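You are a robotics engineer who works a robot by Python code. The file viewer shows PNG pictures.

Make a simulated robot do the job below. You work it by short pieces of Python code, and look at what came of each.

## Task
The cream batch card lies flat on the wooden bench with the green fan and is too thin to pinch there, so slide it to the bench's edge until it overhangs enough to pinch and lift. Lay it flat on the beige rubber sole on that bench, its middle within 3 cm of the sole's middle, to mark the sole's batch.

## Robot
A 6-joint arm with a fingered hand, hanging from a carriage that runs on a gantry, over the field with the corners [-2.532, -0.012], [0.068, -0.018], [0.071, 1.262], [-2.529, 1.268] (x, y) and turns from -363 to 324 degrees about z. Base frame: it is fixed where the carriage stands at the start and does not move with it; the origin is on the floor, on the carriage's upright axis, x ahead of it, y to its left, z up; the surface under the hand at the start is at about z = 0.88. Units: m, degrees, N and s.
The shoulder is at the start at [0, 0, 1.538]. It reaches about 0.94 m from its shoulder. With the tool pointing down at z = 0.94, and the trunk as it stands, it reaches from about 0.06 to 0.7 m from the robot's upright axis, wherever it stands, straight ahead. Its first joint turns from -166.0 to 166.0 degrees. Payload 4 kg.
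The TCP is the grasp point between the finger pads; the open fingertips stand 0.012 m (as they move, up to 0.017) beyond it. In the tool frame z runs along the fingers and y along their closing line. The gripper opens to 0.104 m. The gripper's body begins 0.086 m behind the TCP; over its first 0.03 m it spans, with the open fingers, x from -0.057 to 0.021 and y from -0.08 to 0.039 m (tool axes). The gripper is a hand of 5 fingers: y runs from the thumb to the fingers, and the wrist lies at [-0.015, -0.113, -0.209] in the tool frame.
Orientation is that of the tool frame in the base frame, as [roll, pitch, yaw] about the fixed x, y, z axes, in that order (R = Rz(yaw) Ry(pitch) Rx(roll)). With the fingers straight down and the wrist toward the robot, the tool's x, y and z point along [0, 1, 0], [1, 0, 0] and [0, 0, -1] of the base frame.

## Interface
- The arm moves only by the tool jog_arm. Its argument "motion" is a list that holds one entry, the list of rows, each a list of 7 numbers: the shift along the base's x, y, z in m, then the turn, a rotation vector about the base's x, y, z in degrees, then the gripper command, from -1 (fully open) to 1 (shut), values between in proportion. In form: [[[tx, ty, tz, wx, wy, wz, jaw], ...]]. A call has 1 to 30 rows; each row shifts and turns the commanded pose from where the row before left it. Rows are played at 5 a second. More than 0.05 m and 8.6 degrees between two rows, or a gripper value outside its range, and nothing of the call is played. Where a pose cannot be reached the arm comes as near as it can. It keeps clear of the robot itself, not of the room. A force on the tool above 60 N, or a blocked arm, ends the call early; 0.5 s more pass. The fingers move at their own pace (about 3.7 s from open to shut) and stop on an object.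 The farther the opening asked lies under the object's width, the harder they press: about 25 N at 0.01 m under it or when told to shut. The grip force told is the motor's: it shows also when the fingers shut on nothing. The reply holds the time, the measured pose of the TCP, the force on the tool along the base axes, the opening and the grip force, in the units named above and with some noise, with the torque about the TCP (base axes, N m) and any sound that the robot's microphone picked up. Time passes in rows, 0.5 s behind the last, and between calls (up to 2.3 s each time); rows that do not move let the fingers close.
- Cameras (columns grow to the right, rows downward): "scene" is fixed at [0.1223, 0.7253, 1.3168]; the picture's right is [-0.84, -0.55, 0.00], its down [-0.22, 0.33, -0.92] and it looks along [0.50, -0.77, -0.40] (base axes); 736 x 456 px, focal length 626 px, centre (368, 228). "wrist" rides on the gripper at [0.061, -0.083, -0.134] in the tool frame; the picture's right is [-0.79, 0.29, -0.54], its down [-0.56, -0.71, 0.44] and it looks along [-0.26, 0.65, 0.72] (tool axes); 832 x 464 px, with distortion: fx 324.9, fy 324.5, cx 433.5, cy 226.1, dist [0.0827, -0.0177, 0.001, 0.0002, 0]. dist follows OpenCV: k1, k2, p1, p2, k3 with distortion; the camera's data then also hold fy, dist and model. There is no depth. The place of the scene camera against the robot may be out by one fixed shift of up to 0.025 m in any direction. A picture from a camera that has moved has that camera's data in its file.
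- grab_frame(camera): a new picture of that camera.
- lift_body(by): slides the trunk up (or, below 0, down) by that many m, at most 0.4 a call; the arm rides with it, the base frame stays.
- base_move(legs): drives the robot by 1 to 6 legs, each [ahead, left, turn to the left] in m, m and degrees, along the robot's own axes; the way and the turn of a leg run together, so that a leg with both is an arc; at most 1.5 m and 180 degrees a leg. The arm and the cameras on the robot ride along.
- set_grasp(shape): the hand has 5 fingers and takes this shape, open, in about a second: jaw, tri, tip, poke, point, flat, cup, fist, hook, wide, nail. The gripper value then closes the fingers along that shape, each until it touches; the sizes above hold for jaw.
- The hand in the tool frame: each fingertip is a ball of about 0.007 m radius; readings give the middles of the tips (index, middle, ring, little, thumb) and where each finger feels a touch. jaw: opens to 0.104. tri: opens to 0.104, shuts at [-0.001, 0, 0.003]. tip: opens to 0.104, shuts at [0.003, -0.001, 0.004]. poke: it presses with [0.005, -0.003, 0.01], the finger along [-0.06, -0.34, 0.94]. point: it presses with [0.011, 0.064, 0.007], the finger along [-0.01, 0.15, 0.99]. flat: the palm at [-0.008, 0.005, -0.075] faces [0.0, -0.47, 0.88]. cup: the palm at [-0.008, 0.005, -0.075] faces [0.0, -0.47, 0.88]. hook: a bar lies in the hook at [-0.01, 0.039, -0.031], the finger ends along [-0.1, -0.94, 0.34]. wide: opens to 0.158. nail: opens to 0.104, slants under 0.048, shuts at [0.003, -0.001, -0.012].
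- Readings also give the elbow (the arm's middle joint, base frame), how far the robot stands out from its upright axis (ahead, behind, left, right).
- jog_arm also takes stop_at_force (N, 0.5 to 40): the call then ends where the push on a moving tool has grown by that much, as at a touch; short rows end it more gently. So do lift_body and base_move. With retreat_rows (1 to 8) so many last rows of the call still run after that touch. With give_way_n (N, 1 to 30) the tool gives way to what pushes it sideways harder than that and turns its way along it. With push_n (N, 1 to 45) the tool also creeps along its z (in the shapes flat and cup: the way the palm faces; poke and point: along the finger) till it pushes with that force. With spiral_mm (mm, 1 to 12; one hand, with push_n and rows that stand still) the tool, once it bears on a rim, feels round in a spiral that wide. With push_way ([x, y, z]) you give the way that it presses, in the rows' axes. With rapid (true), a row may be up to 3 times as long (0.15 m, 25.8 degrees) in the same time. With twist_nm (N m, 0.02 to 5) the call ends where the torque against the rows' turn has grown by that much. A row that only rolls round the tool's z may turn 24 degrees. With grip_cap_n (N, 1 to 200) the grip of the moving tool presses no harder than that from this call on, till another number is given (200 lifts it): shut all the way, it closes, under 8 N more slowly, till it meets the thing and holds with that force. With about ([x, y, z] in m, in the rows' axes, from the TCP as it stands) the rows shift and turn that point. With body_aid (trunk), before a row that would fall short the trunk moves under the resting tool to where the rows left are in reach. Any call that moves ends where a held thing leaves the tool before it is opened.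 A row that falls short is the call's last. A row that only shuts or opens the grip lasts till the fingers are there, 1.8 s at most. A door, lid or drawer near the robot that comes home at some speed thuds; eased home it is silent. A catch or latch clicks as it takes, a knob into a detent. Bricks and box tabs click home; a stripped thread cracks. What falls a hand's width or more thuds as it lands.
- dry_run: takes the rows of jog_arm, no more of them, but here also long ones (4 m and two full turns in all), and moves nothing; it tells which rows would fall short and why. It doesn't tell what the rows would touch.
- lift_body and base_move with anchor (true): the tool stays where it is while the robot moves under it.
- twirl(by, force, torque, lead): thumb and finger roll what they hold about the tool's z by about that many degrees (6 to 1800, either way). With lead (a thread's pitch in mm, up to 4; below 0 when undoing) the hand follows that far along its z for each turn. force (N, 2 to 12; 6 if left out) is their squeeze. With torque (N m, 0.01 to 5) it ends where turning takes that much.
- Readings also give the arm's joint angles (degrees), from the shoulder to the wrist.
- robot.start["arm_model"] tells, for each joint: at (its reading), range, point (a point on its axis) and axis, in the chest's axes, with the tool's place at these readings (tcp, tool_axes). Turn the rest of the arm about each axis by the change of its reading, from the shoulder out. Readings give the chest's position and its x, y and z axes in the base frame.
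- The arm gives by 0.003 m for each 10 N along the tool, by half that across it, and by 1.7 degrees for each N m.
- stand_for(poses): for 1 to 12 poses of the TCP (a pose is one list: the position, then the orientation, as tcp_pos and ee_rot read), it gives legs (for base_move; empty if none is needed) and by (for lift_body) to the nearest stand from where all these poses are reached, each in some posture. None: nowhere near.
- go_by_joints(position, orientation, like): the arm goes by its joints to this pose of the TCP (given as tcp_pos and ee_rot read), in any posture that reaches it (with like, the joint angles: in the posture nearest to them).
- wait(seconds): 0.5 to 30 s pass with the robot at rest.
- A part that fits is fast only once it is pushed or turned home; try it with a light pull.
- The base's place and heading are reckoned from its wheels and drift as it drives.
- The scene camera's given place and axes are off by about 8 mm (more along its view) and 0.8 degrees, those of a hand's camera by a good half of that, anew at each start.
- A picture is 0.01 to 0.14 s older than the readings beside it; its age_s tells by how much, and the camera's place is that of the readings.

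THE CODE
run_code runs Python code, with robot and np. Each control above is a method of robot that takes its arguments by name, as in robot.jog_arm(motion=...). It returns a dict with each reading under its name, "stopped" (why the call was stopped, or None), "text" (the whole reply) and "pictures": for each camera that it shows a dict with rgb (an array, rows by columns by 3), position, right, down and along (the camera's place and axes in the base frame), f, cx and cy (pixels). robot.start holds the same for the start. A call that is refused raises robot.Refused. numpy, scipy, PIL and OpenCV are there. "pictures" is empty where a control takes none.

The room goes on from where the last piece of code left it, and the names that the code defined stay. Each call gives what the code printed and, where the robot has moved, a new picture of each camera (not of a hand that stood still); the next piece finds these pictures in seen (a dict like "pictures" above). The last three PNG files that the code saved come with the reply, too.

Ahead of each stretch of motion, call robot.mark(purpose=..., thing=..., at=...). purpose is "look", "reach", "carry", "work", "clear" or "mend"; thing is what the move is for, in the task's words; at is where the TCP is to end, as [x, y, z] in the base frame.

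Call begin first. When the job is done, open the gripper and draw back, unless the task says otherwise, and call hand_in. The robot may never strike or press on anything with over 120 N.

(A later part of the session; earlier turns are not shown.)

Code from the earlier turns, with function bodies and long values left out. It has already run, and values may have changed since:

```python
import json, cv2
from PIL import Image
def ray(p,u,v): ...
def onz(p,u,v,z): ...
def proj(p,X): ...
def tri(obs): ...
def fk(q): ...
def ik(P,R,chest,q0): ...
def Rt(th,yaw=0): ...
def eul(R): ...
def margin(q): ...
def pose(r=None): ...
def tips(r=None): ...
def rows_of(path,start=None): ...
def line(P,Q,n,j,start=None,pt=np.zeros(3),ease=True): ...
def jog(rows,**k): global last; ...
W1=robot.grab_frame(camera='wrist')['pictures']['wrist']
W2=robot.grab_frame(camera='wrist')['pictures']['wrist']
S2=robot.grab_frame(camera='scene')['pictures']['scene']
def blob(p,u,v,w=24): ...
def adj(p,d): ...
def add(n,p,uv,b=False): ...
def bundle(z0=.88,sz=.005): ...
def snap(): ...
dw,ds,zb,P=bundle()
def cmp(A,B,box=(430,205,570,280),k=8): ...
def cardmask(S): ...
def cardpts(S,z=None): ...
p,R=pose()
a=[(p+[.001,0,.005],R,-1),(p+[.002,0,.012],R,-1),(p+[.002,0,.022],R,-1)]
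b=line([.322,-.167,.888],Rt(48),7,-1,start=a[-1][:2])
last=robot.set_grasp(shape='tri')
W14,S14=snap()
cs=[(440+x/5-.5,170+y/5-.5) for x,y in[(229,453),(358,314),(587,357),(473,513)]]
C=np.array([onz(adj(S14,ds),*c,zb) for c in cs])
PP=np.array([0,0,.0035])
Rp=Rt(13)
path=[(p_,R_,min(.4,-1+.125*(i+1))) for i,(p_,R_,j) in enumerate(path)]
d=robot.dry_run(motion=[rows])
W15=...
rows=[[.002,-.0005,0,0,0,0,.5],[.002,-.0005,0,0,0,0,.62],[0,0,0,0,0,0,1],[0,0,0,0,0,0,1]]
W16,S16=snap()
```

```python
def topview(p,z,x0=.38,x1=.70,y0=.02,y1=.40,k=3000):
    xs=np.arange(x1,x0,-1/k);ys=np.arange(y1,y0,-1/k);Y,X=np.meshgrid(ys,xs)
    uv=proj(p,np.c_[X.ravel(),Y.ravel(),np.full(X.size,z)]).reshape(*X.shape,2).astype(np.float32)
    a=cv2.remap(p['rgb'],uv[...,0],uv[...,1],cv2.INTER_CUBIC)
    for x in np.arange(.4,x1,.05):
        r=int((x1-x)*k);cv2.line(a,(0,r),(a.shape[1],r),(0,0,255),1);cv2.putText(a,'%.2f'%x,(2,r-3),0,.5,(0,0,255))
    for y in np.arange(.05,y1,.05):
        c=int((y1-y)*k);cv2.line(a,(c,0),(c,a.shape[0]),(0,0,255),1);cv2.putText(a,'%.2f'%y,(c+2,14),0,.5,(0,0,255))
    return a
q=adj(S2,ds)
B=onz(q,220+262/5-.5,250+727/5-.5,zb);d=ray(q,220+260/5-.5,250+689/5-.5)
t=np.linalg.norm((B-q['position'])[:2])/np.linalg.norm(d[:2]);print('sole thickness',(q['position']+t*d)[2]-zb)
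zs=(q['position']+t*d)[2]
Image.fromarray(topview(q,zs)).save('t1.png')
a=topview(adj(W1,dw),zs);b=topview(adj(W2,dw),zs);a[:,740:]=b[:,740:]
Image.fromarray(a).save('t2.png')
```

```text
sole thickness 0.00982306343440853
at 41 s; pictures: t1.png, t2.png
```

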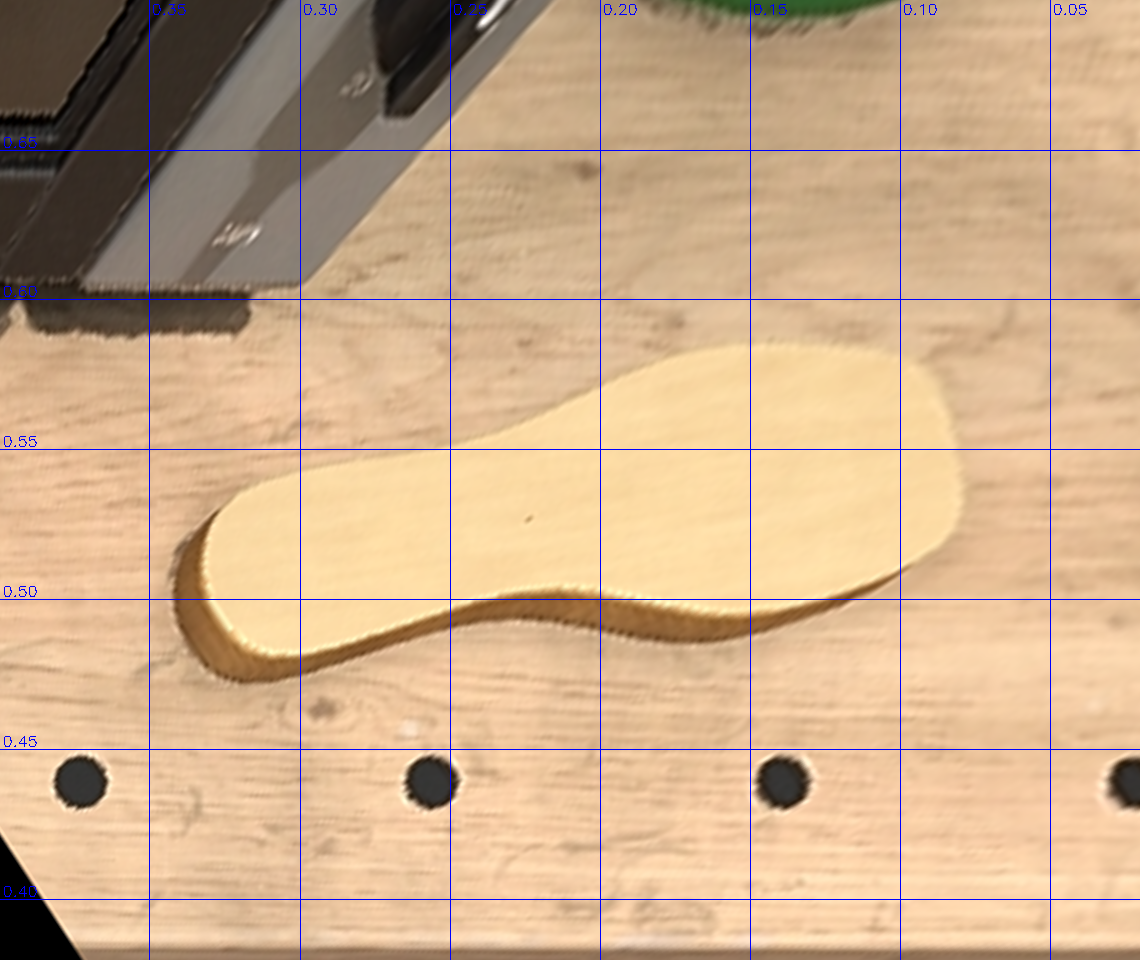

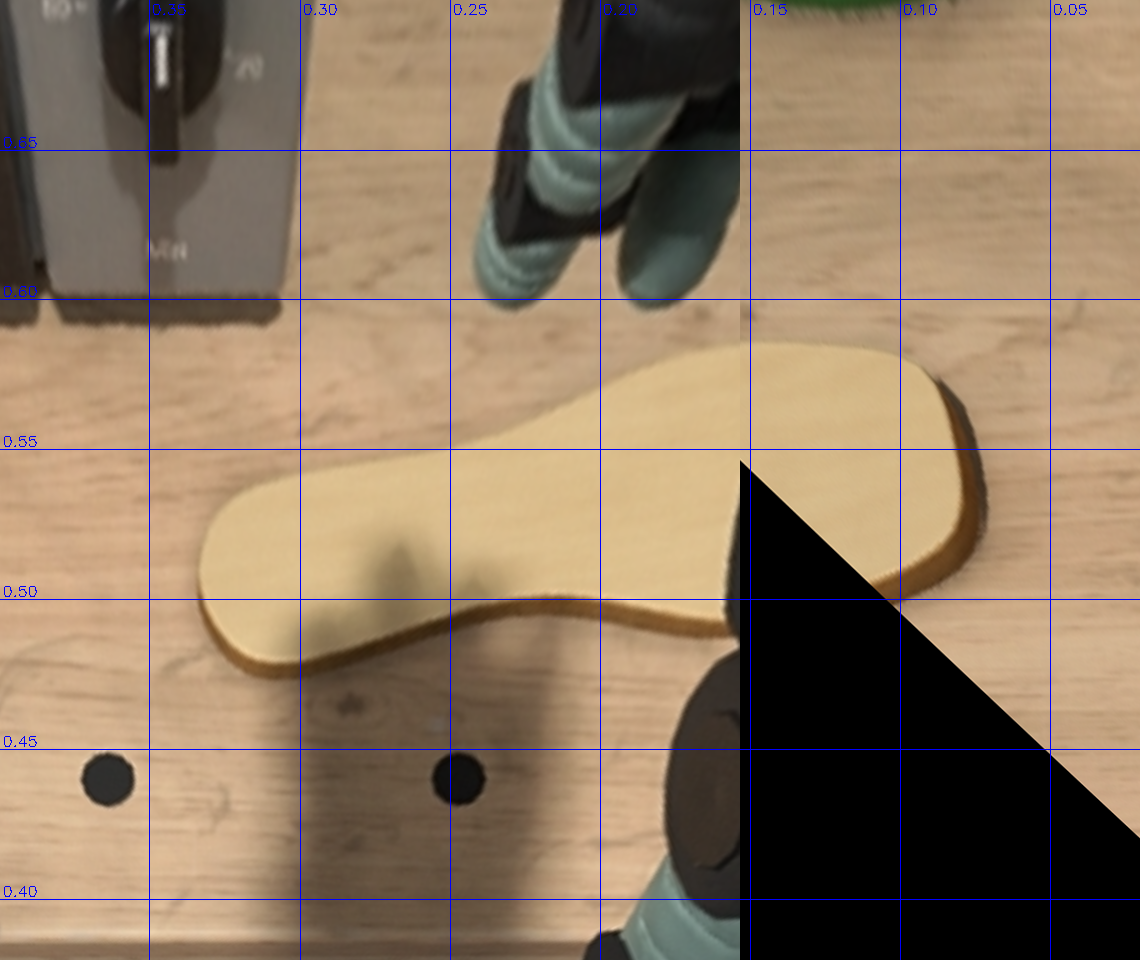

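```python
from scipy.interpolate import PchipInterpolator
p,R=pose()
K=np.array([[*p,13.3,0],[p[0],p[1],p[2]+.004,13.5,0],[p[0]+.002,p[1]+.003,.925,16,0],[.40,-.10,.962,22,1],[.43,.06,.968,29,4],[.49,.18,.957,32,6],[.511,.1985,.946,32,6],[.512,.199,.945,32,6]])
f=PchipInterpolator([0,1,5,9,14,19,22,23],K)
path=[(f(i)[:3],Rt(*f(i)[3:]),1) for i in range(1,24)]
rows=rows_of(path);d=robot.dry_run(motion=[rows]);print(d['text'])
if d['text'].startswith('every'):
    robot.mark(purpose='carry',thing='cream batch card',at=[0.513,0.199,0.917])
    jog(rows);print(tips());r17=last
    W17,S17=snap()
    Image.fromarray(S17['rgb']).crop((220,200,520,420)).resize((1200,880),Image.BICUBIC).save('s.png')
    Image.fromarray(W17['rgb']).resize((1664,928),Image.BICUBIC).save('w.png')
```

```text
every row is in reach
fingertips at the last pose, as now bent (base frame): [[0.516, 0.206, 0.948], [0.518, 0.19, 0.948], [0.459, 0.168, 0.972], [0.454, 0.152, 0.972], [0.509, 0.2, 0.937]]
time: 46.1
tcp_pos: [0.5104, 0.2009, 0.9455]
ee_rot: [121.7, 0.1, 95.7]
contact_force: [0.0, -0.4, 0.8]
moment: [0.0, 0.02, 0.0]
opening: 0.0
grip_force: 3.0
shape: tri
fingertips: [[0.0061, 0.0048, 0.0044], [-0.0098, 0.0027, 0.0031], [-0.027, -0.0059, -0.0602], [-0.0421, -0.008, -0.0673], [0.0004, -0.0056, 0.0019]]
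joint angles: [-27.1, 8.0, 0.0, 86.6, 21.1, 1.0, -1.7]
elbow: [-0.0219, 0.042, 0.9685]
joints allow a turn about the tool's z of: [90.0, -140.0]
trunk travel left (down, up): [-0.288, 0.31]
robot x, y, heading: [-0.1029, -0.0, 0.1]
stands out: [0.63, 0.095, 0.26, 0.095]
chest position: [-0.1017, 0.0001, 1.3381]
chest axes: [[1.0, 0.0, 0.0001], [0.0, 1.0, 0.0001], [-0.0001, -0.0001, 1.0]]
[[0.516  0.2076 0.9473]
 [0.5154 0.1916 0.9462]
 [0.459  0.1687 0.9722]
 [0.4534 0.153  0.9741]
 [0.509  0.2012 0.9397]]
at 46 s; pictures: scene, wrist, s.png, w.png
```

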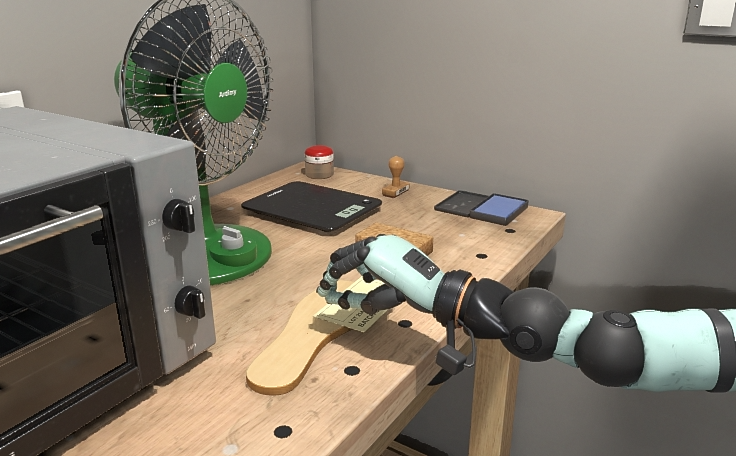

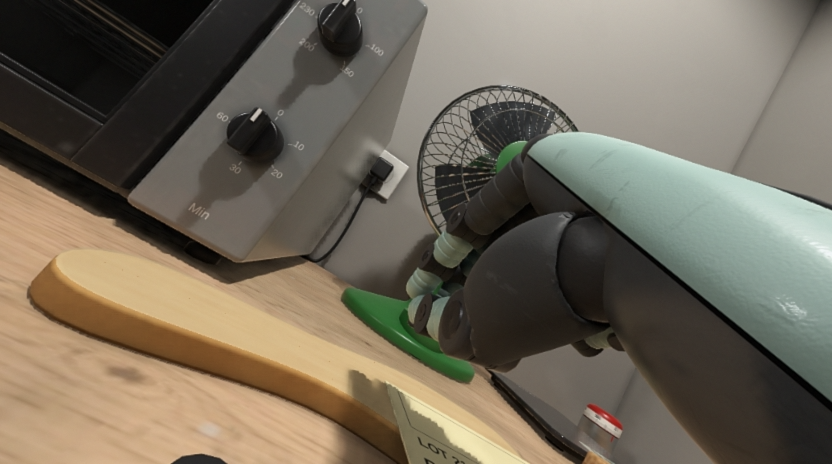

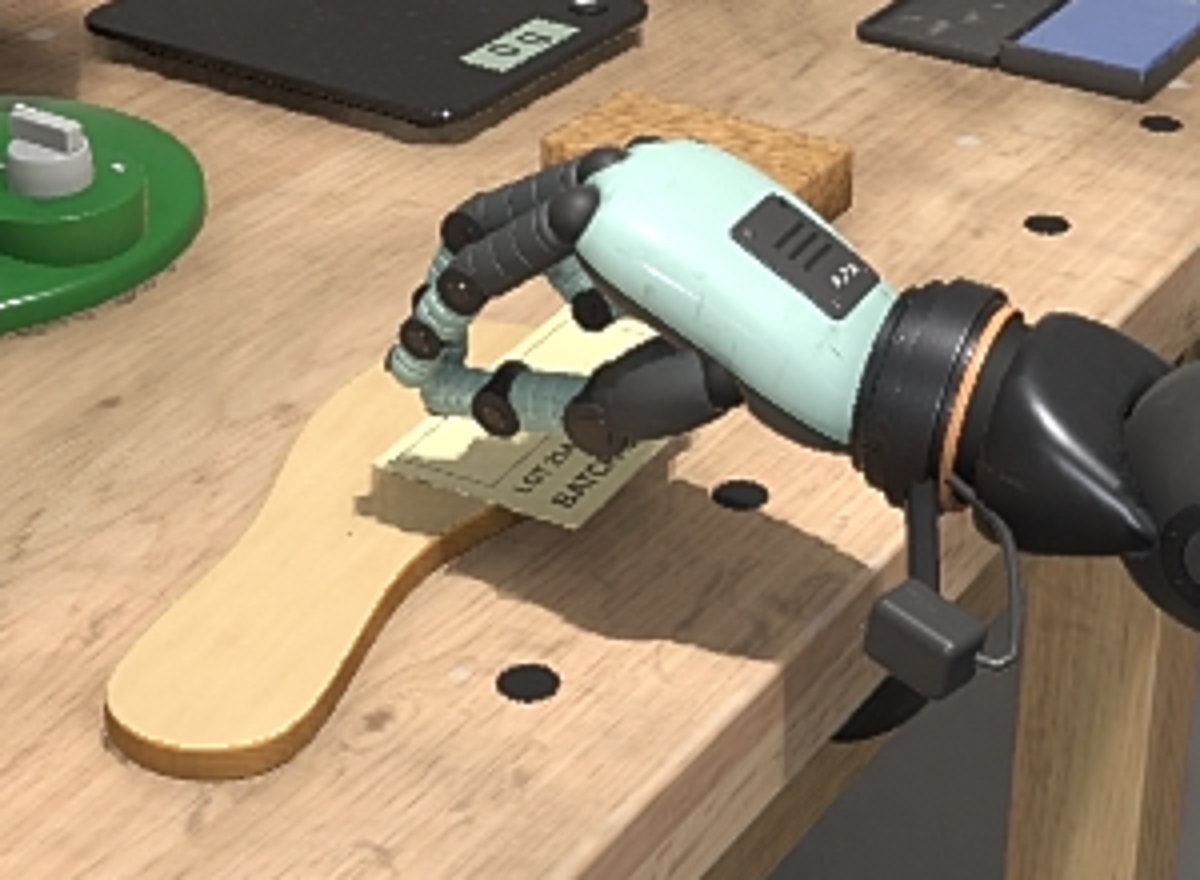

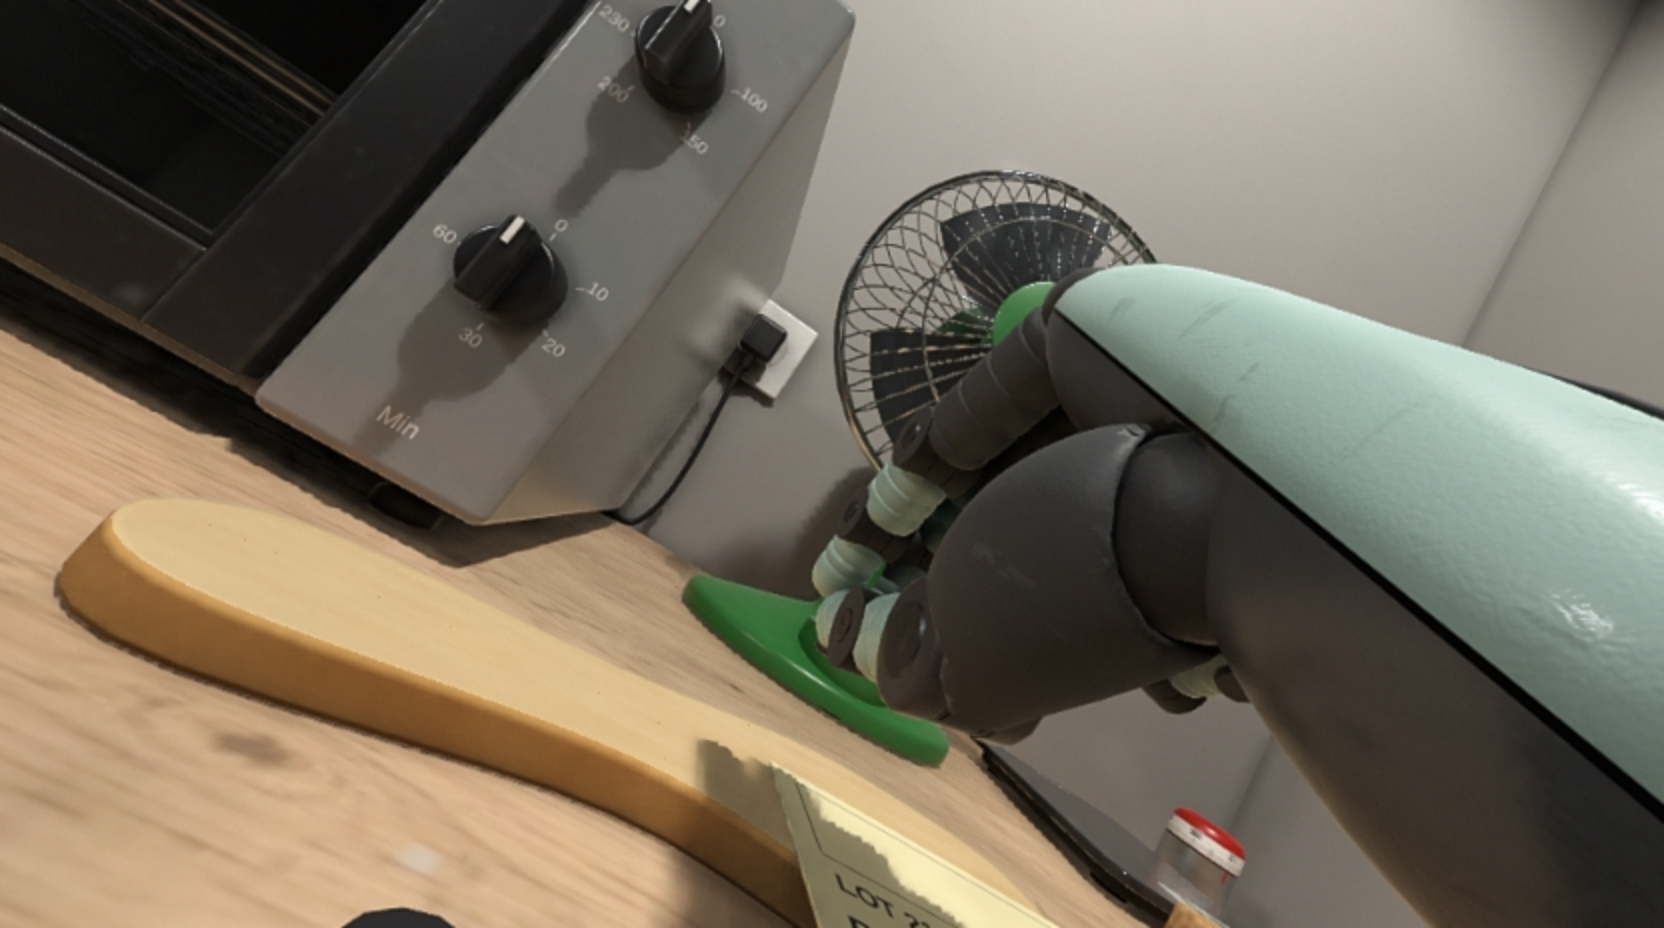

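```python
Image.fromarray(S17['rgb']).crop((300,265,410,345)).resize((1320,960),Image.BICUBIC).save('s.png')
Image.fromarray(W17['rgb']).crop((330,350,560,464)).resize((1380,684),Image.BICUBIC).save('w.png')
q=adj(S17,ds);w=adj(W17,dw)
print(tri([(q,220+371/4-.5,200+465/4-.5),(w,771/2-.4,763/2-.4)]))
for z in(zs,zb):
    A=onz(q,220+371/4-.5,200+465/4-.5,z);B=onz(q,220+575/4-.5,200+528/4-.5,z);print(z,A,B,np.linalg.norm(A-B))
Image.fromarray(topview(q,zs)).save('t1.png')
```

```text
(array([0.5471, 0.1879, 0.8921]), [np.float64(0.00044925938923531073), np.float64(0.00044925938923528173)])
0.8930416548051678 [0.5465 0.1884 0.893 ] [0.4719 0.1835 0.893 ] 0.07468950639906843
0.8832185913707593 [0.5568 0.1755 0.8832] [0.4805 0.1706 0.8832] 0.07646187357109917
at 46 s; pictures: s.png, w.png, t1.png
```

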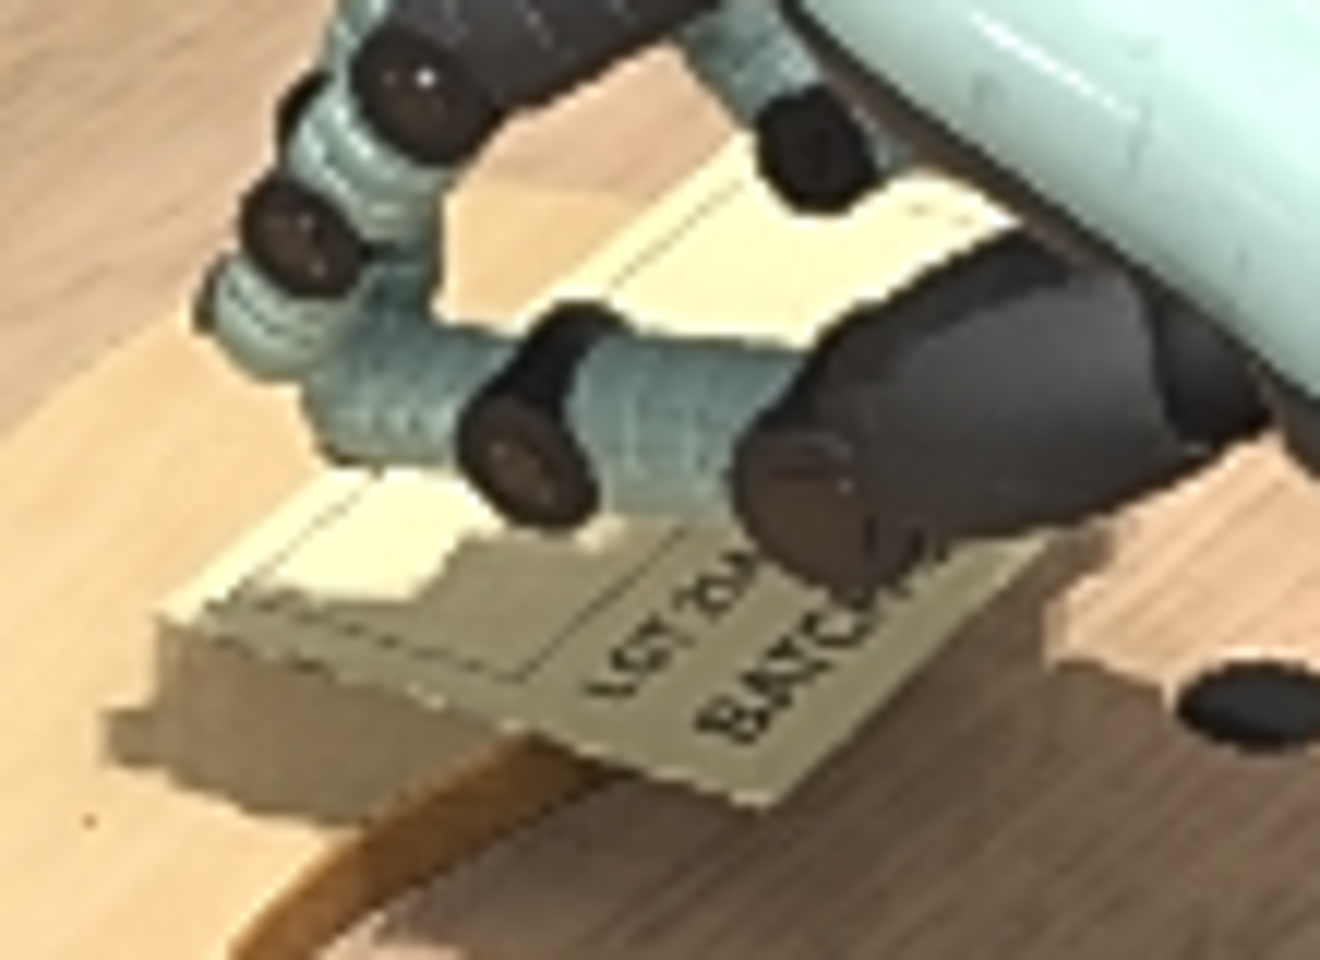

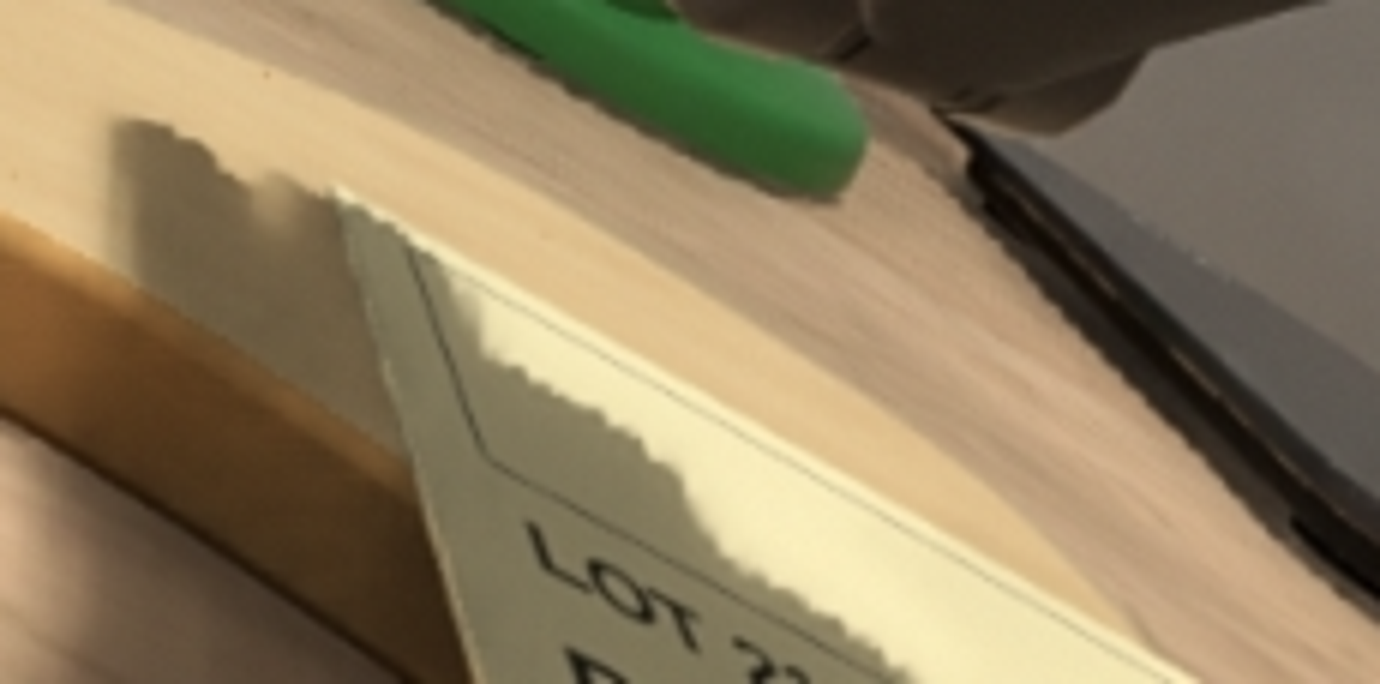

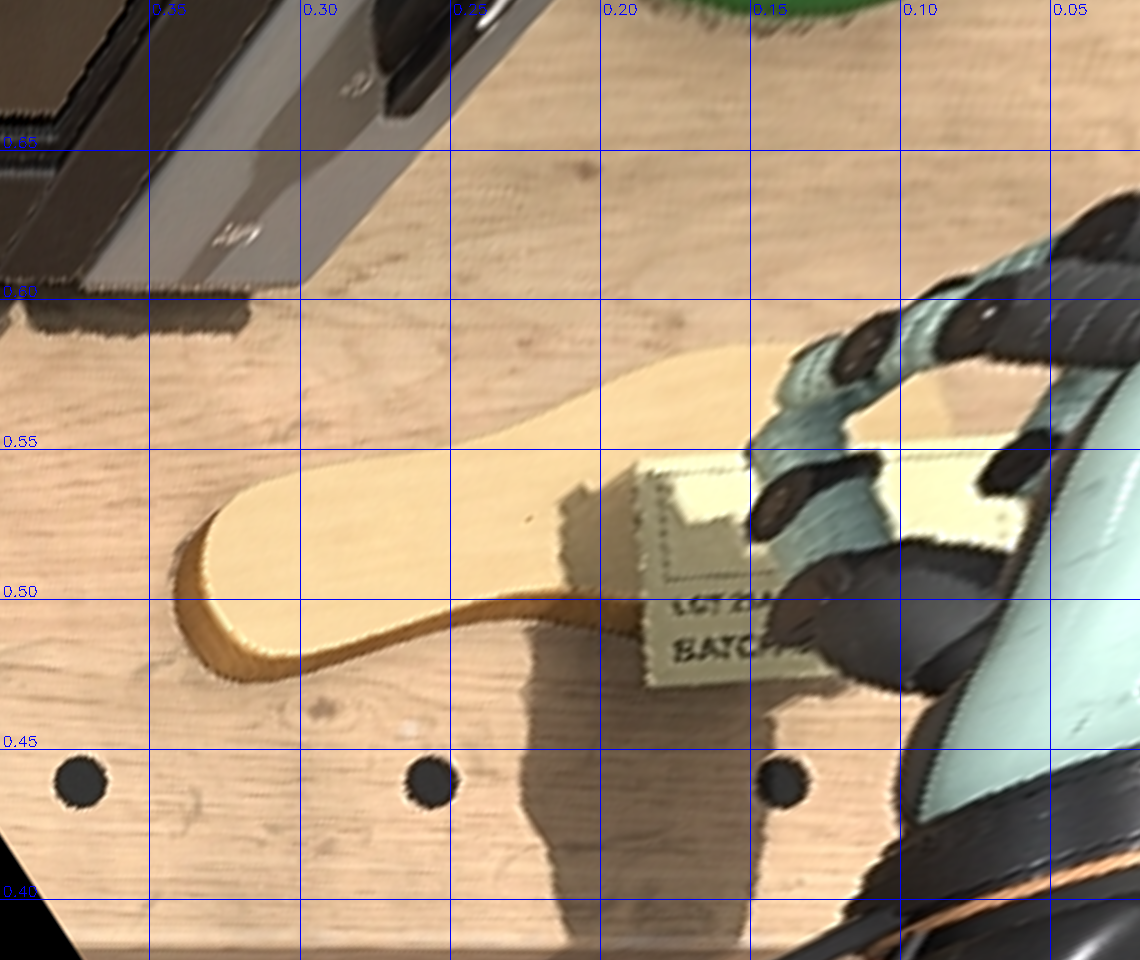

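```python
so=np.array([(203,570),(210,530),(240,492),(300,470),(380,460),(450,450),(520,425),(600,388),(680,355),(750,344),(850,346),(910,356),(945,395),(962,470),(960,525),(940,550),(900,569),(830,596),(750,612),(700,609),(600,592),(540,589),(480,598),(400,624),(330,648),(280,656),(240,641),(215,610)],float)
SO=np.c_[.70-so[:,1]/3000,.40-so[:,0]/3000].astype(np.float32)
m=cv2.moments(SO*1000);print('centroid',m['m10']/m['m00'],m['m01']/m['m00'],'box',cv2.minAreaRect(SO*1000))
def sim(c0,yaw,pts,mu,c,r=.0075):
    X=np.array(c0,float);a=np.radians(yaw);clr=1
    for p0,p1 in zip(pts[:-1],pts[1:]):
        p0=np.array(p0);p1=np.array(p1);n=int(np.linalg.norm(p1-p0)/.0002)+1;dv=(p1-p0)/n
        for k in range(n):
            p=p0+dv*(k+1);clr=min(clr,-cv2.pointPolygonTest(SO,tuple(map(float,p)),True)-r)
            M=np.array([[np.cos(a),-np.sin(a)],[np.sin(a),np.cos(a)]]);l=M.T@(p-X);cl=np.clip(l,[-.038,-.0635],[.038,.0635]);g=np.linalg.norm(l-cl)
            if g>r or g==0: continue
            nn=M@(cl-l)/g;rr=M@cl;rp=np.array([-rr[1],rr[0]]);A=np.eye(2)+np.outer(rp,rp)/c**2;tt=np.array([-nn[1],nn[0]])
            if dv@nn<=0: continue
            F=np.linalg.solve(A,dv)
            if abs(F@tt)>mu*(F@nn):
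                F=nn+mu*np.sign(F@tt)*tt;F*=dv@nn/(nn@A@F)
            X+=F;a+=rp@F/c**2
    return X.round(4),round(np.degrees(a),1),round(clr,4)
for name,pts in dict(A=[(.486,.04),(.486,.145)],B=[(.503,.04),(.505,.083),(.486,.083),(.486,.14)],C=[(.487,.04),(.497,.094),(.486,.12),(.486,.14)],D=[(.495,.04),(.5,.09),(.486,.10),(.486,.14)]).items():
    for mu in(.4,1):
        for c in(.03,.045): print(name,mu,c,sim((.5134,.1226),3.8,pts,mu,c))
```

```text
centroid 532.8608890002462 195.50732707596757 box ((531.7667236328125, 206.634765625), (88.2503433227539, 255.1074676513672), 8.930787086486816)
A 0.4 0.03 (array([0.5499, 0.1856]), np.float64(-37.4), 0.0033)
A 0.4 0.045 (array([0.5442, 0.1944]), np.float64(-28.1), 0.0033)
A 1 0.03 (array([0.5502, 0.1856]), np.float64(-37.0), 0.0033)
A 1 0.045 (array([0.5442, 0.1944]), np.float64(-28.1), 0.0033)
B 0.4 0.03 (array([0.5409, 0.1938]), np.float64(-23.1), 0.0043)
B 0.4 0.045 (array([0.5362, 0.1987]), np.float64(-17.4), 0.0043)
B 1 0.03 (array([0.541 , 0.1939]), np.float64(-22.8), 0.0043)
B 1 0.045 (array([0.5361, 0.1987]), np.float64(-17.4), 0.0043)
C 0.4 0.03 (array([0.543 , 0.1887]), np.float64(-30.8), 0.0043)
C 0.4 0.045 (array([0.5378, 0.195 ]), np.float64(-23.2), 0.0043)
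C 1 0.03 (array([0.5434, 0.1887]), np.float64(-30.3), 0.0043)
C 1 0.045 (array([0.5378, 0.195 ]), np.float64(-23.2), 0.0043)
D 0.4 0.03 (array([0.5393, 0.1907]), np.float64(-31.3), 0.0043)
D 0.4 0.045 (array([0.534 , 0.1971]), np.float64(-22.3), 0.0043)
D 1 0.03 (array([0.5388, 0.1907]), np.float64(-32.2), 0.0043)
D 1 0.045 (array([0.5321, 0.1972]), np.float64(-24.0), 0.0043)
at 46 s; pictures: none, as the robot has not moved
```

```python
TH=np.array([0,-.033,.003]);p,R=pose()
E=np.array([.505,.036,.8915])-Rt(60)@TH
K=np.array([[*p,31.7,5.7],[p[0],p[1]-.005,p[2]+.004,33,5.5],[.52,.13,.962,46,3],[E[0],.048,.945,58,0],[E[0],E[1],E[2]+.012,60,0],[*E,60,0]])
f=PchipInterpolator([0,1,5,9,12,14],K)
path=[(f(i)[:3],Rt(*f(i)[3:]),max(0,1-.12*i)) for i in range(1,15)]
rows=rows_of(path);d=robot.dry_run(motion=[rows]);print(d['text'])
if d['text'].startswith('every'):
    robot.mark(purpose='mend',thing='cream batch card',at=list(map(float,E)))
    jog(rows);print(tips());r18=last
    W18,S18=snap()
    Image.fromarray(S18['rgb']).crop((230,200,470,400)).resize((1200,1000),Image.BICUBIC).save('s.png')
    Image.fromarray(topview(adj(W18,dw),zs,y0=0)).save('t1.png')
```

```text
every row is in reach
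fingertips at the last pose, as now bent (base frame): [[0.539, 0.041, 0.91], [0.537, 0.025, 0.909], [0.498, 0.008, 0.96], [0.493, -0.007, 0.965], [0.529, 0.035, 0.906]]
time: 49.4
tcp_pos: [0.5329, 0.0358, 0.9097]
ee_rot: [150.4, -0.2, 89.9]
contact_force: [-0.5, 0.9, 0.8]
moment: [0.06, 0.02, 0.02]
opening: 0.0512
grip_force: 0.0
shape: tri
fingertips: [[0.0094, 0.033, 0.0041], [-0.0093, 0.0334, 0.0037], [-0.0253, -0.0067, -0.0551], [-0.0423, -0.0101, -0.0621], [-0.0008, -0.0339, 0.0031]]
joint angles: [-3.1, 11.7, 0.0, 95.3, 3.6, -40.3, -0.8]
elbow: [0.0117, 0.0064, 0.9778]
joints allow a turn about the tool's z of: [70.0, -90.0]
trunk travel left (down, up): [-0.288, 0.31]
robot x, y, heading: [-0.1029, -0.0, 0.1]
stands out: [0.681, 0.094, 0.113, 0.094]
chest position: [-0.1018, 0.0, 1.3381]
chest axes: [[1.0, 0.0, -0.0001], [0.0, 1.0, 0.0], [0.0001, 0.0, 1.0]]
[[ 0.5636  0.0451  0.9225]
 [ 0.5638  0.0264  0.9229]
 [ 0.4998  0.0104  0.9542]
 [ 0.4934 -0.0066  0.9586]
 [ 0.505   0.0351  0.8903]]
at 49 s; pictures: scene, wrist, s.png, t1.png
```

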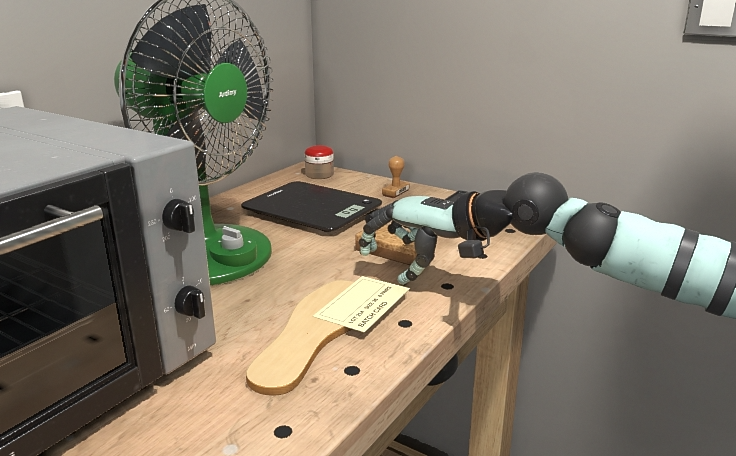

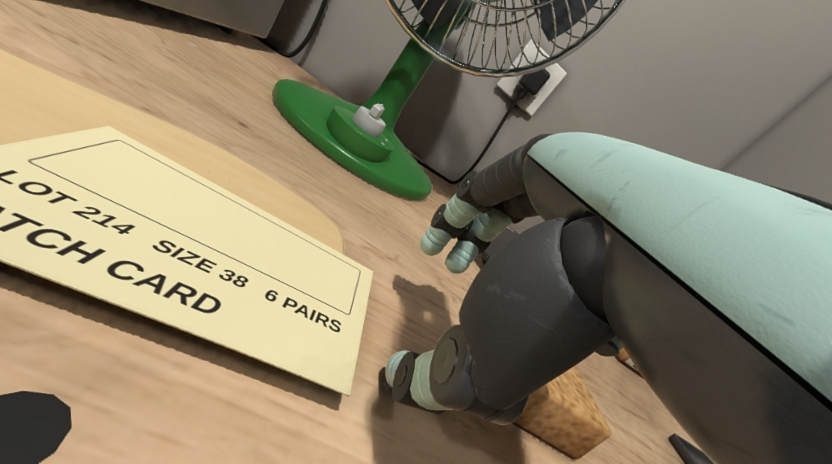

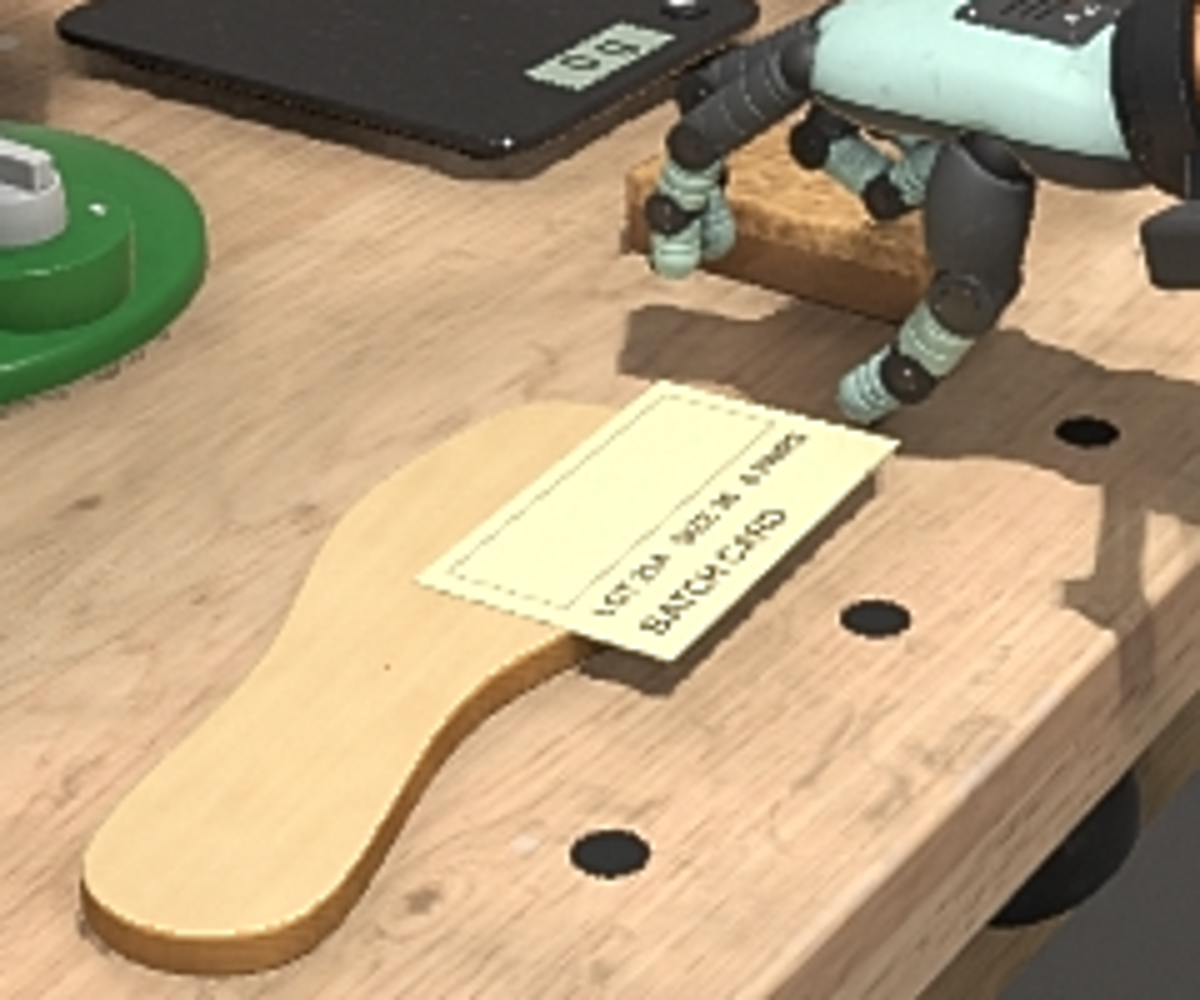

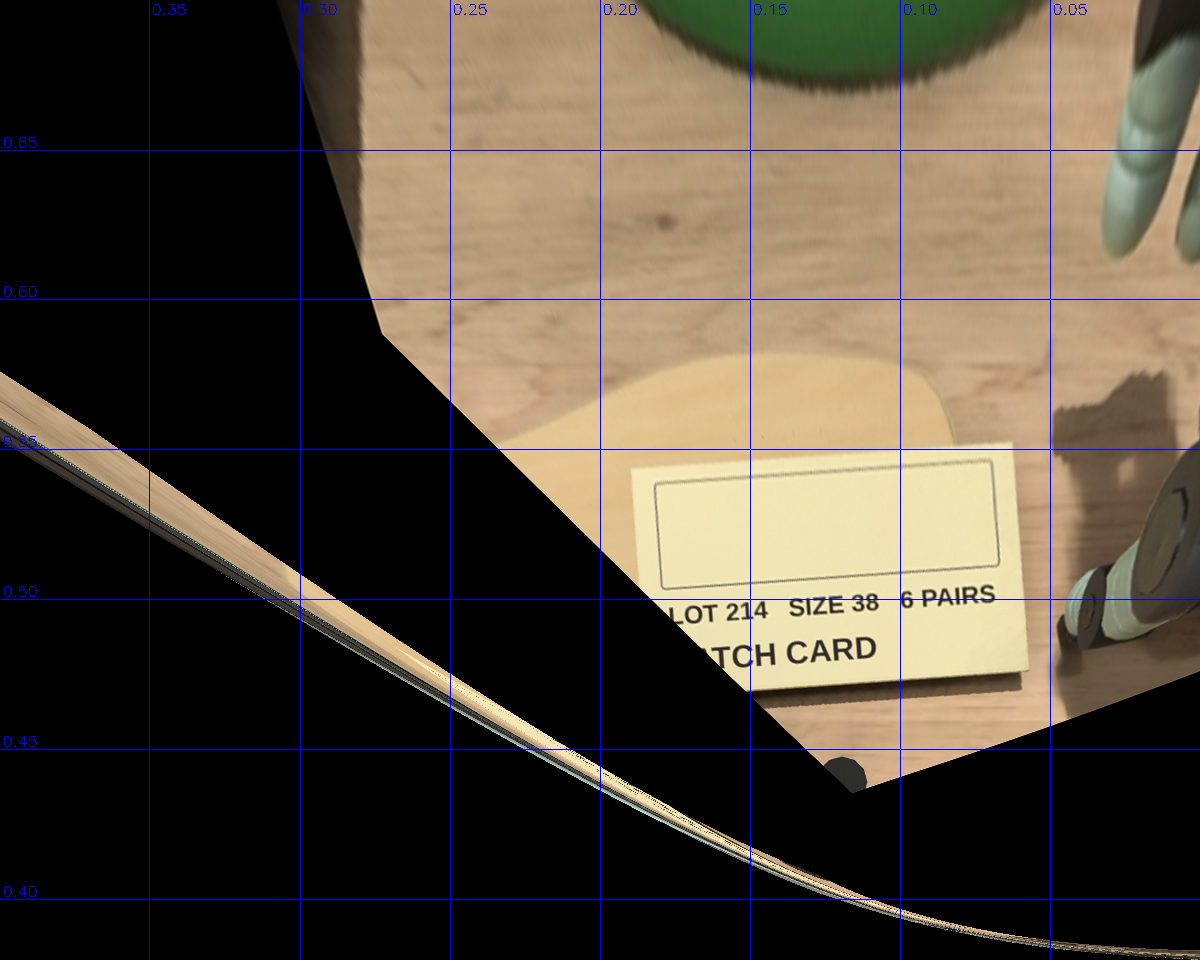

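```python
p,R=pose()
robot.mark(purpose='mend',thing='cream batch card',at=[0.514,0.14,0.911])
jog(rows_of(line(p+[0,.047,.0007],R,8,0)));print(tips());r19=last
W19,S19=snap()
Image.fromarray(S19['rgb']).crop((230,200,470,400)).resize((1200,1000),Image.BICUBIC).save('s.png')
Image.fromarray(topview(adj(W19,dw),zs-.001,y0=0)).save('t1.png')
def cardpose(S):
    X=cardpts(S,zs);return cv2.minAreaRect((X[:,:2]*1000).astype(np.float32))
print(cardpose(S18),cardpose(S19))
```

```text
time: 51.3
tcp_pos: [0.5322, 0.0814, 0.9122]
ee_rot: [150.3, -0.2, 89.9]
contact_force: [-0.2, -0.1, 0.4]
moment: [-0.04, -0.03, -0.02]
opening: 0.0512
grip_force: 0.0
shape: tri
fingertips: [[0.0094, 0.033, 0.0041], [-0.0093, 0.0334, 0.0037], [-0.0253, -0.0067, -0.0551], [-0.0423, -0.0101, -0.0621], [-0.0008, -0.0339, 0.0031]]
joint angles: [-11.0, 12.6, 0.0, 94.3, 13.0, -39.9, -3.8]
elbow: [0.0136, 0.0247, 0.9796]
joints allow a turn about the tool's z of: [70.0, -100.0]
trunk travel left (down, up): [-0.288, 0.31]
robot x, y, heading: [-0.1029, -0.0, 0.1]
stands out: [0.681, 0.094, 0.16, 0.094]
chest position: [-0.1017, 0.0001, 1.3381]
chest axes: [[1.0, 0.0, 0.0], [0.0, 1.0, 0.0001], [0.0, -0.0001, 1.0]]
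[[0.5629 0.0907 0.925 ]
 [0.563  0.072  0.9255]
 [0.499  0.056  0.9567]
 [0.4926 0.039  0.961 ]
 [0.5043 0.0807 0.8927]]
((513.2835083007812, 122.16837310791016), (75.7828369140625, 128.1211395263672), 3.8981781005859375) ((513.9738159179688, 153.45687866210938), (127.13349151611328, 75.67078399658203), 87.6058578491211)
at 51 s; pictures: scene, wrist, s.png, t1.png
```

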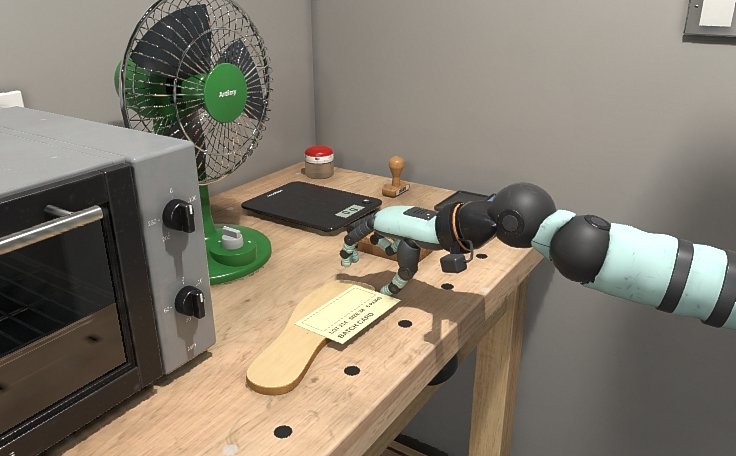

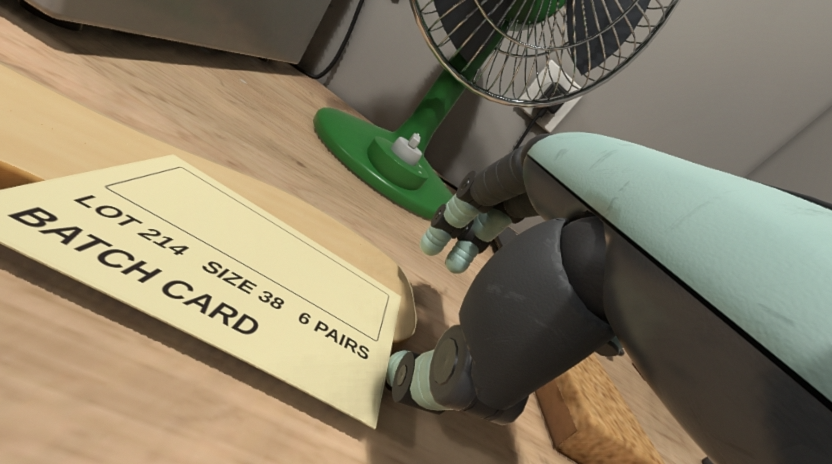

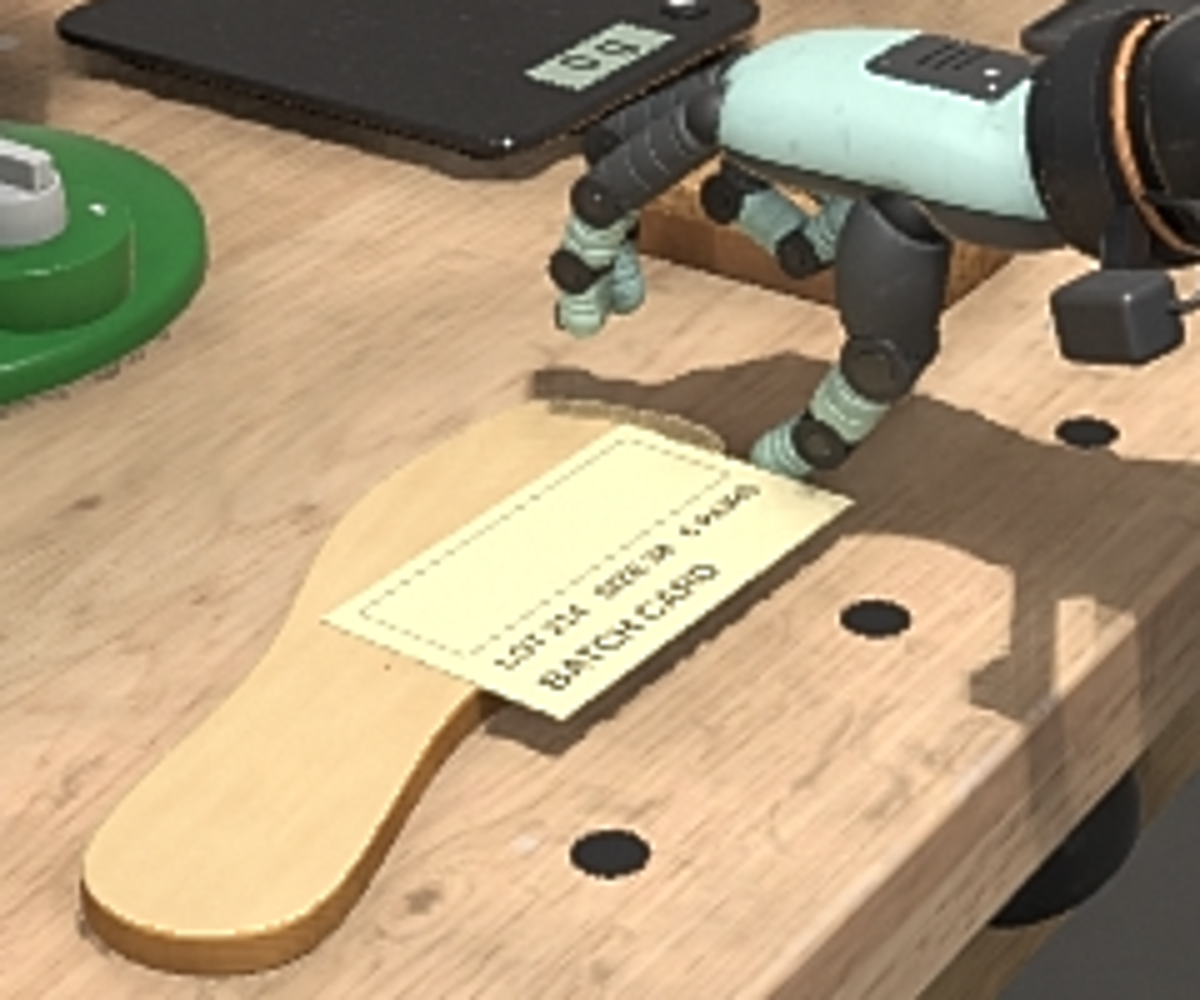

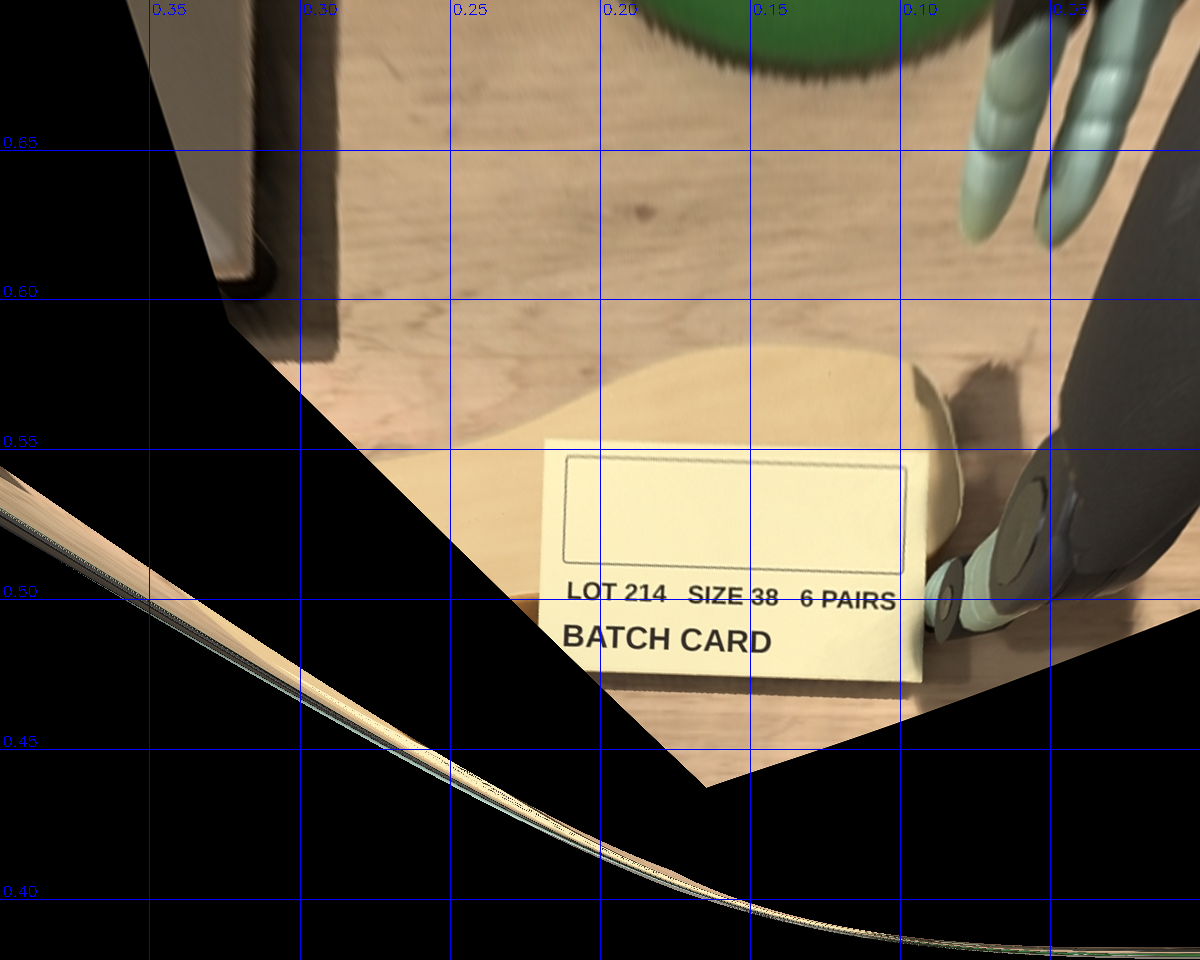

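```python
pts=[(.488,.079),(.488,.131)]
for mu in(.4,1):
    for c in(.025,.04): print(sim((.514,.1535),-2.2,pts,mu,c,r=.0095))
rows=[[-.003,-.003,-.0005,0,0,0,0],[-.008,-.001,-.0005,0,0,0,0],[-.005,.001,0,0,0,0,0],[-.001,.004,0,0,0,0,0]]+[[0,d,0,0,0,0,0] for d in(.007,.008,.008,.008,.008,.006,.004)]
jog(rows);print(tips());r20=last
W20,S20=snap()
Image.fromarray(S20['rgb']).crop((230,200,470,400)).resize((1200,1000),Image.BICUBIC).save('s.png')
Image.fromarray(topview(adj(W20,dw),zs-.001,y0=0)).save('t1.png')
print(cardpose(S20))
```

```text
(array([0.5324, 0.1924]), np.float64(-20.5), 0.0021)
(array([0.5291, 0.1948]), np.float64(-16.9), 0.0021)
(array([0.5324, 0.1924]), np.float64(-20.5), 0.0021)
(array([0.5291, 0.1948]), np.float64(-16.9), 0.0021)
time: 53.9
tcp_pos: [0.517, 0.1321, 0.9113]
ee_rot: [150.3, -0.3, 90.0]
contact_force: [-0.6, 0.3, -1.3]
moment: [-0.02, 0.0, 0.02]
opening: 0.0512
grip_force: 0.0
shape: tri
fingertips: [[0.0094, 0.033, 0.0041], [-0.0093, 0.0334, 0.0037], [-0.0253, -0.0067, -0.0551], [-0.0423, -0.0101, -0.0621], [-0.0008, -0.0339, 0.0031]]
joint angles: [-19.7, 12.2, 0.0, 95.0, 23.3, -39.3, -7.0]
elbow: [0.0039, 0.0382, 0.9795]
joints allow a turn about the tool's z of: [60.0, -100.0]
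trunk travel left (down, up): [-0.288, 0.31]
robot x, y, heading: [-0.1029, -0.0, 0.1]
stands out: [0.664, 0.094, 0.21, 0.094]
chest position: [-0.1018, 0.0, 1.3381]
chest axes: [[1.0, 0.0, 0.0], [0.0, 1.0, 0.0], [0.0, 0.0, 1.0]]
[[0.5477 0.1414 0.9241]
 [0.5478 0.1227 0.9246]
 [0.4839 0.1066 0.9557]
 [0.4775 0.0895 0.96  ]
 [0.4891 0.1314 0.8918]]
((523.9465942382812, 194.44424438476562), (127.46977233886719, 75.71268463134766), 71.44767761230469)
at 54 s; pictures: scene, wrist, s.png, t1.png
```

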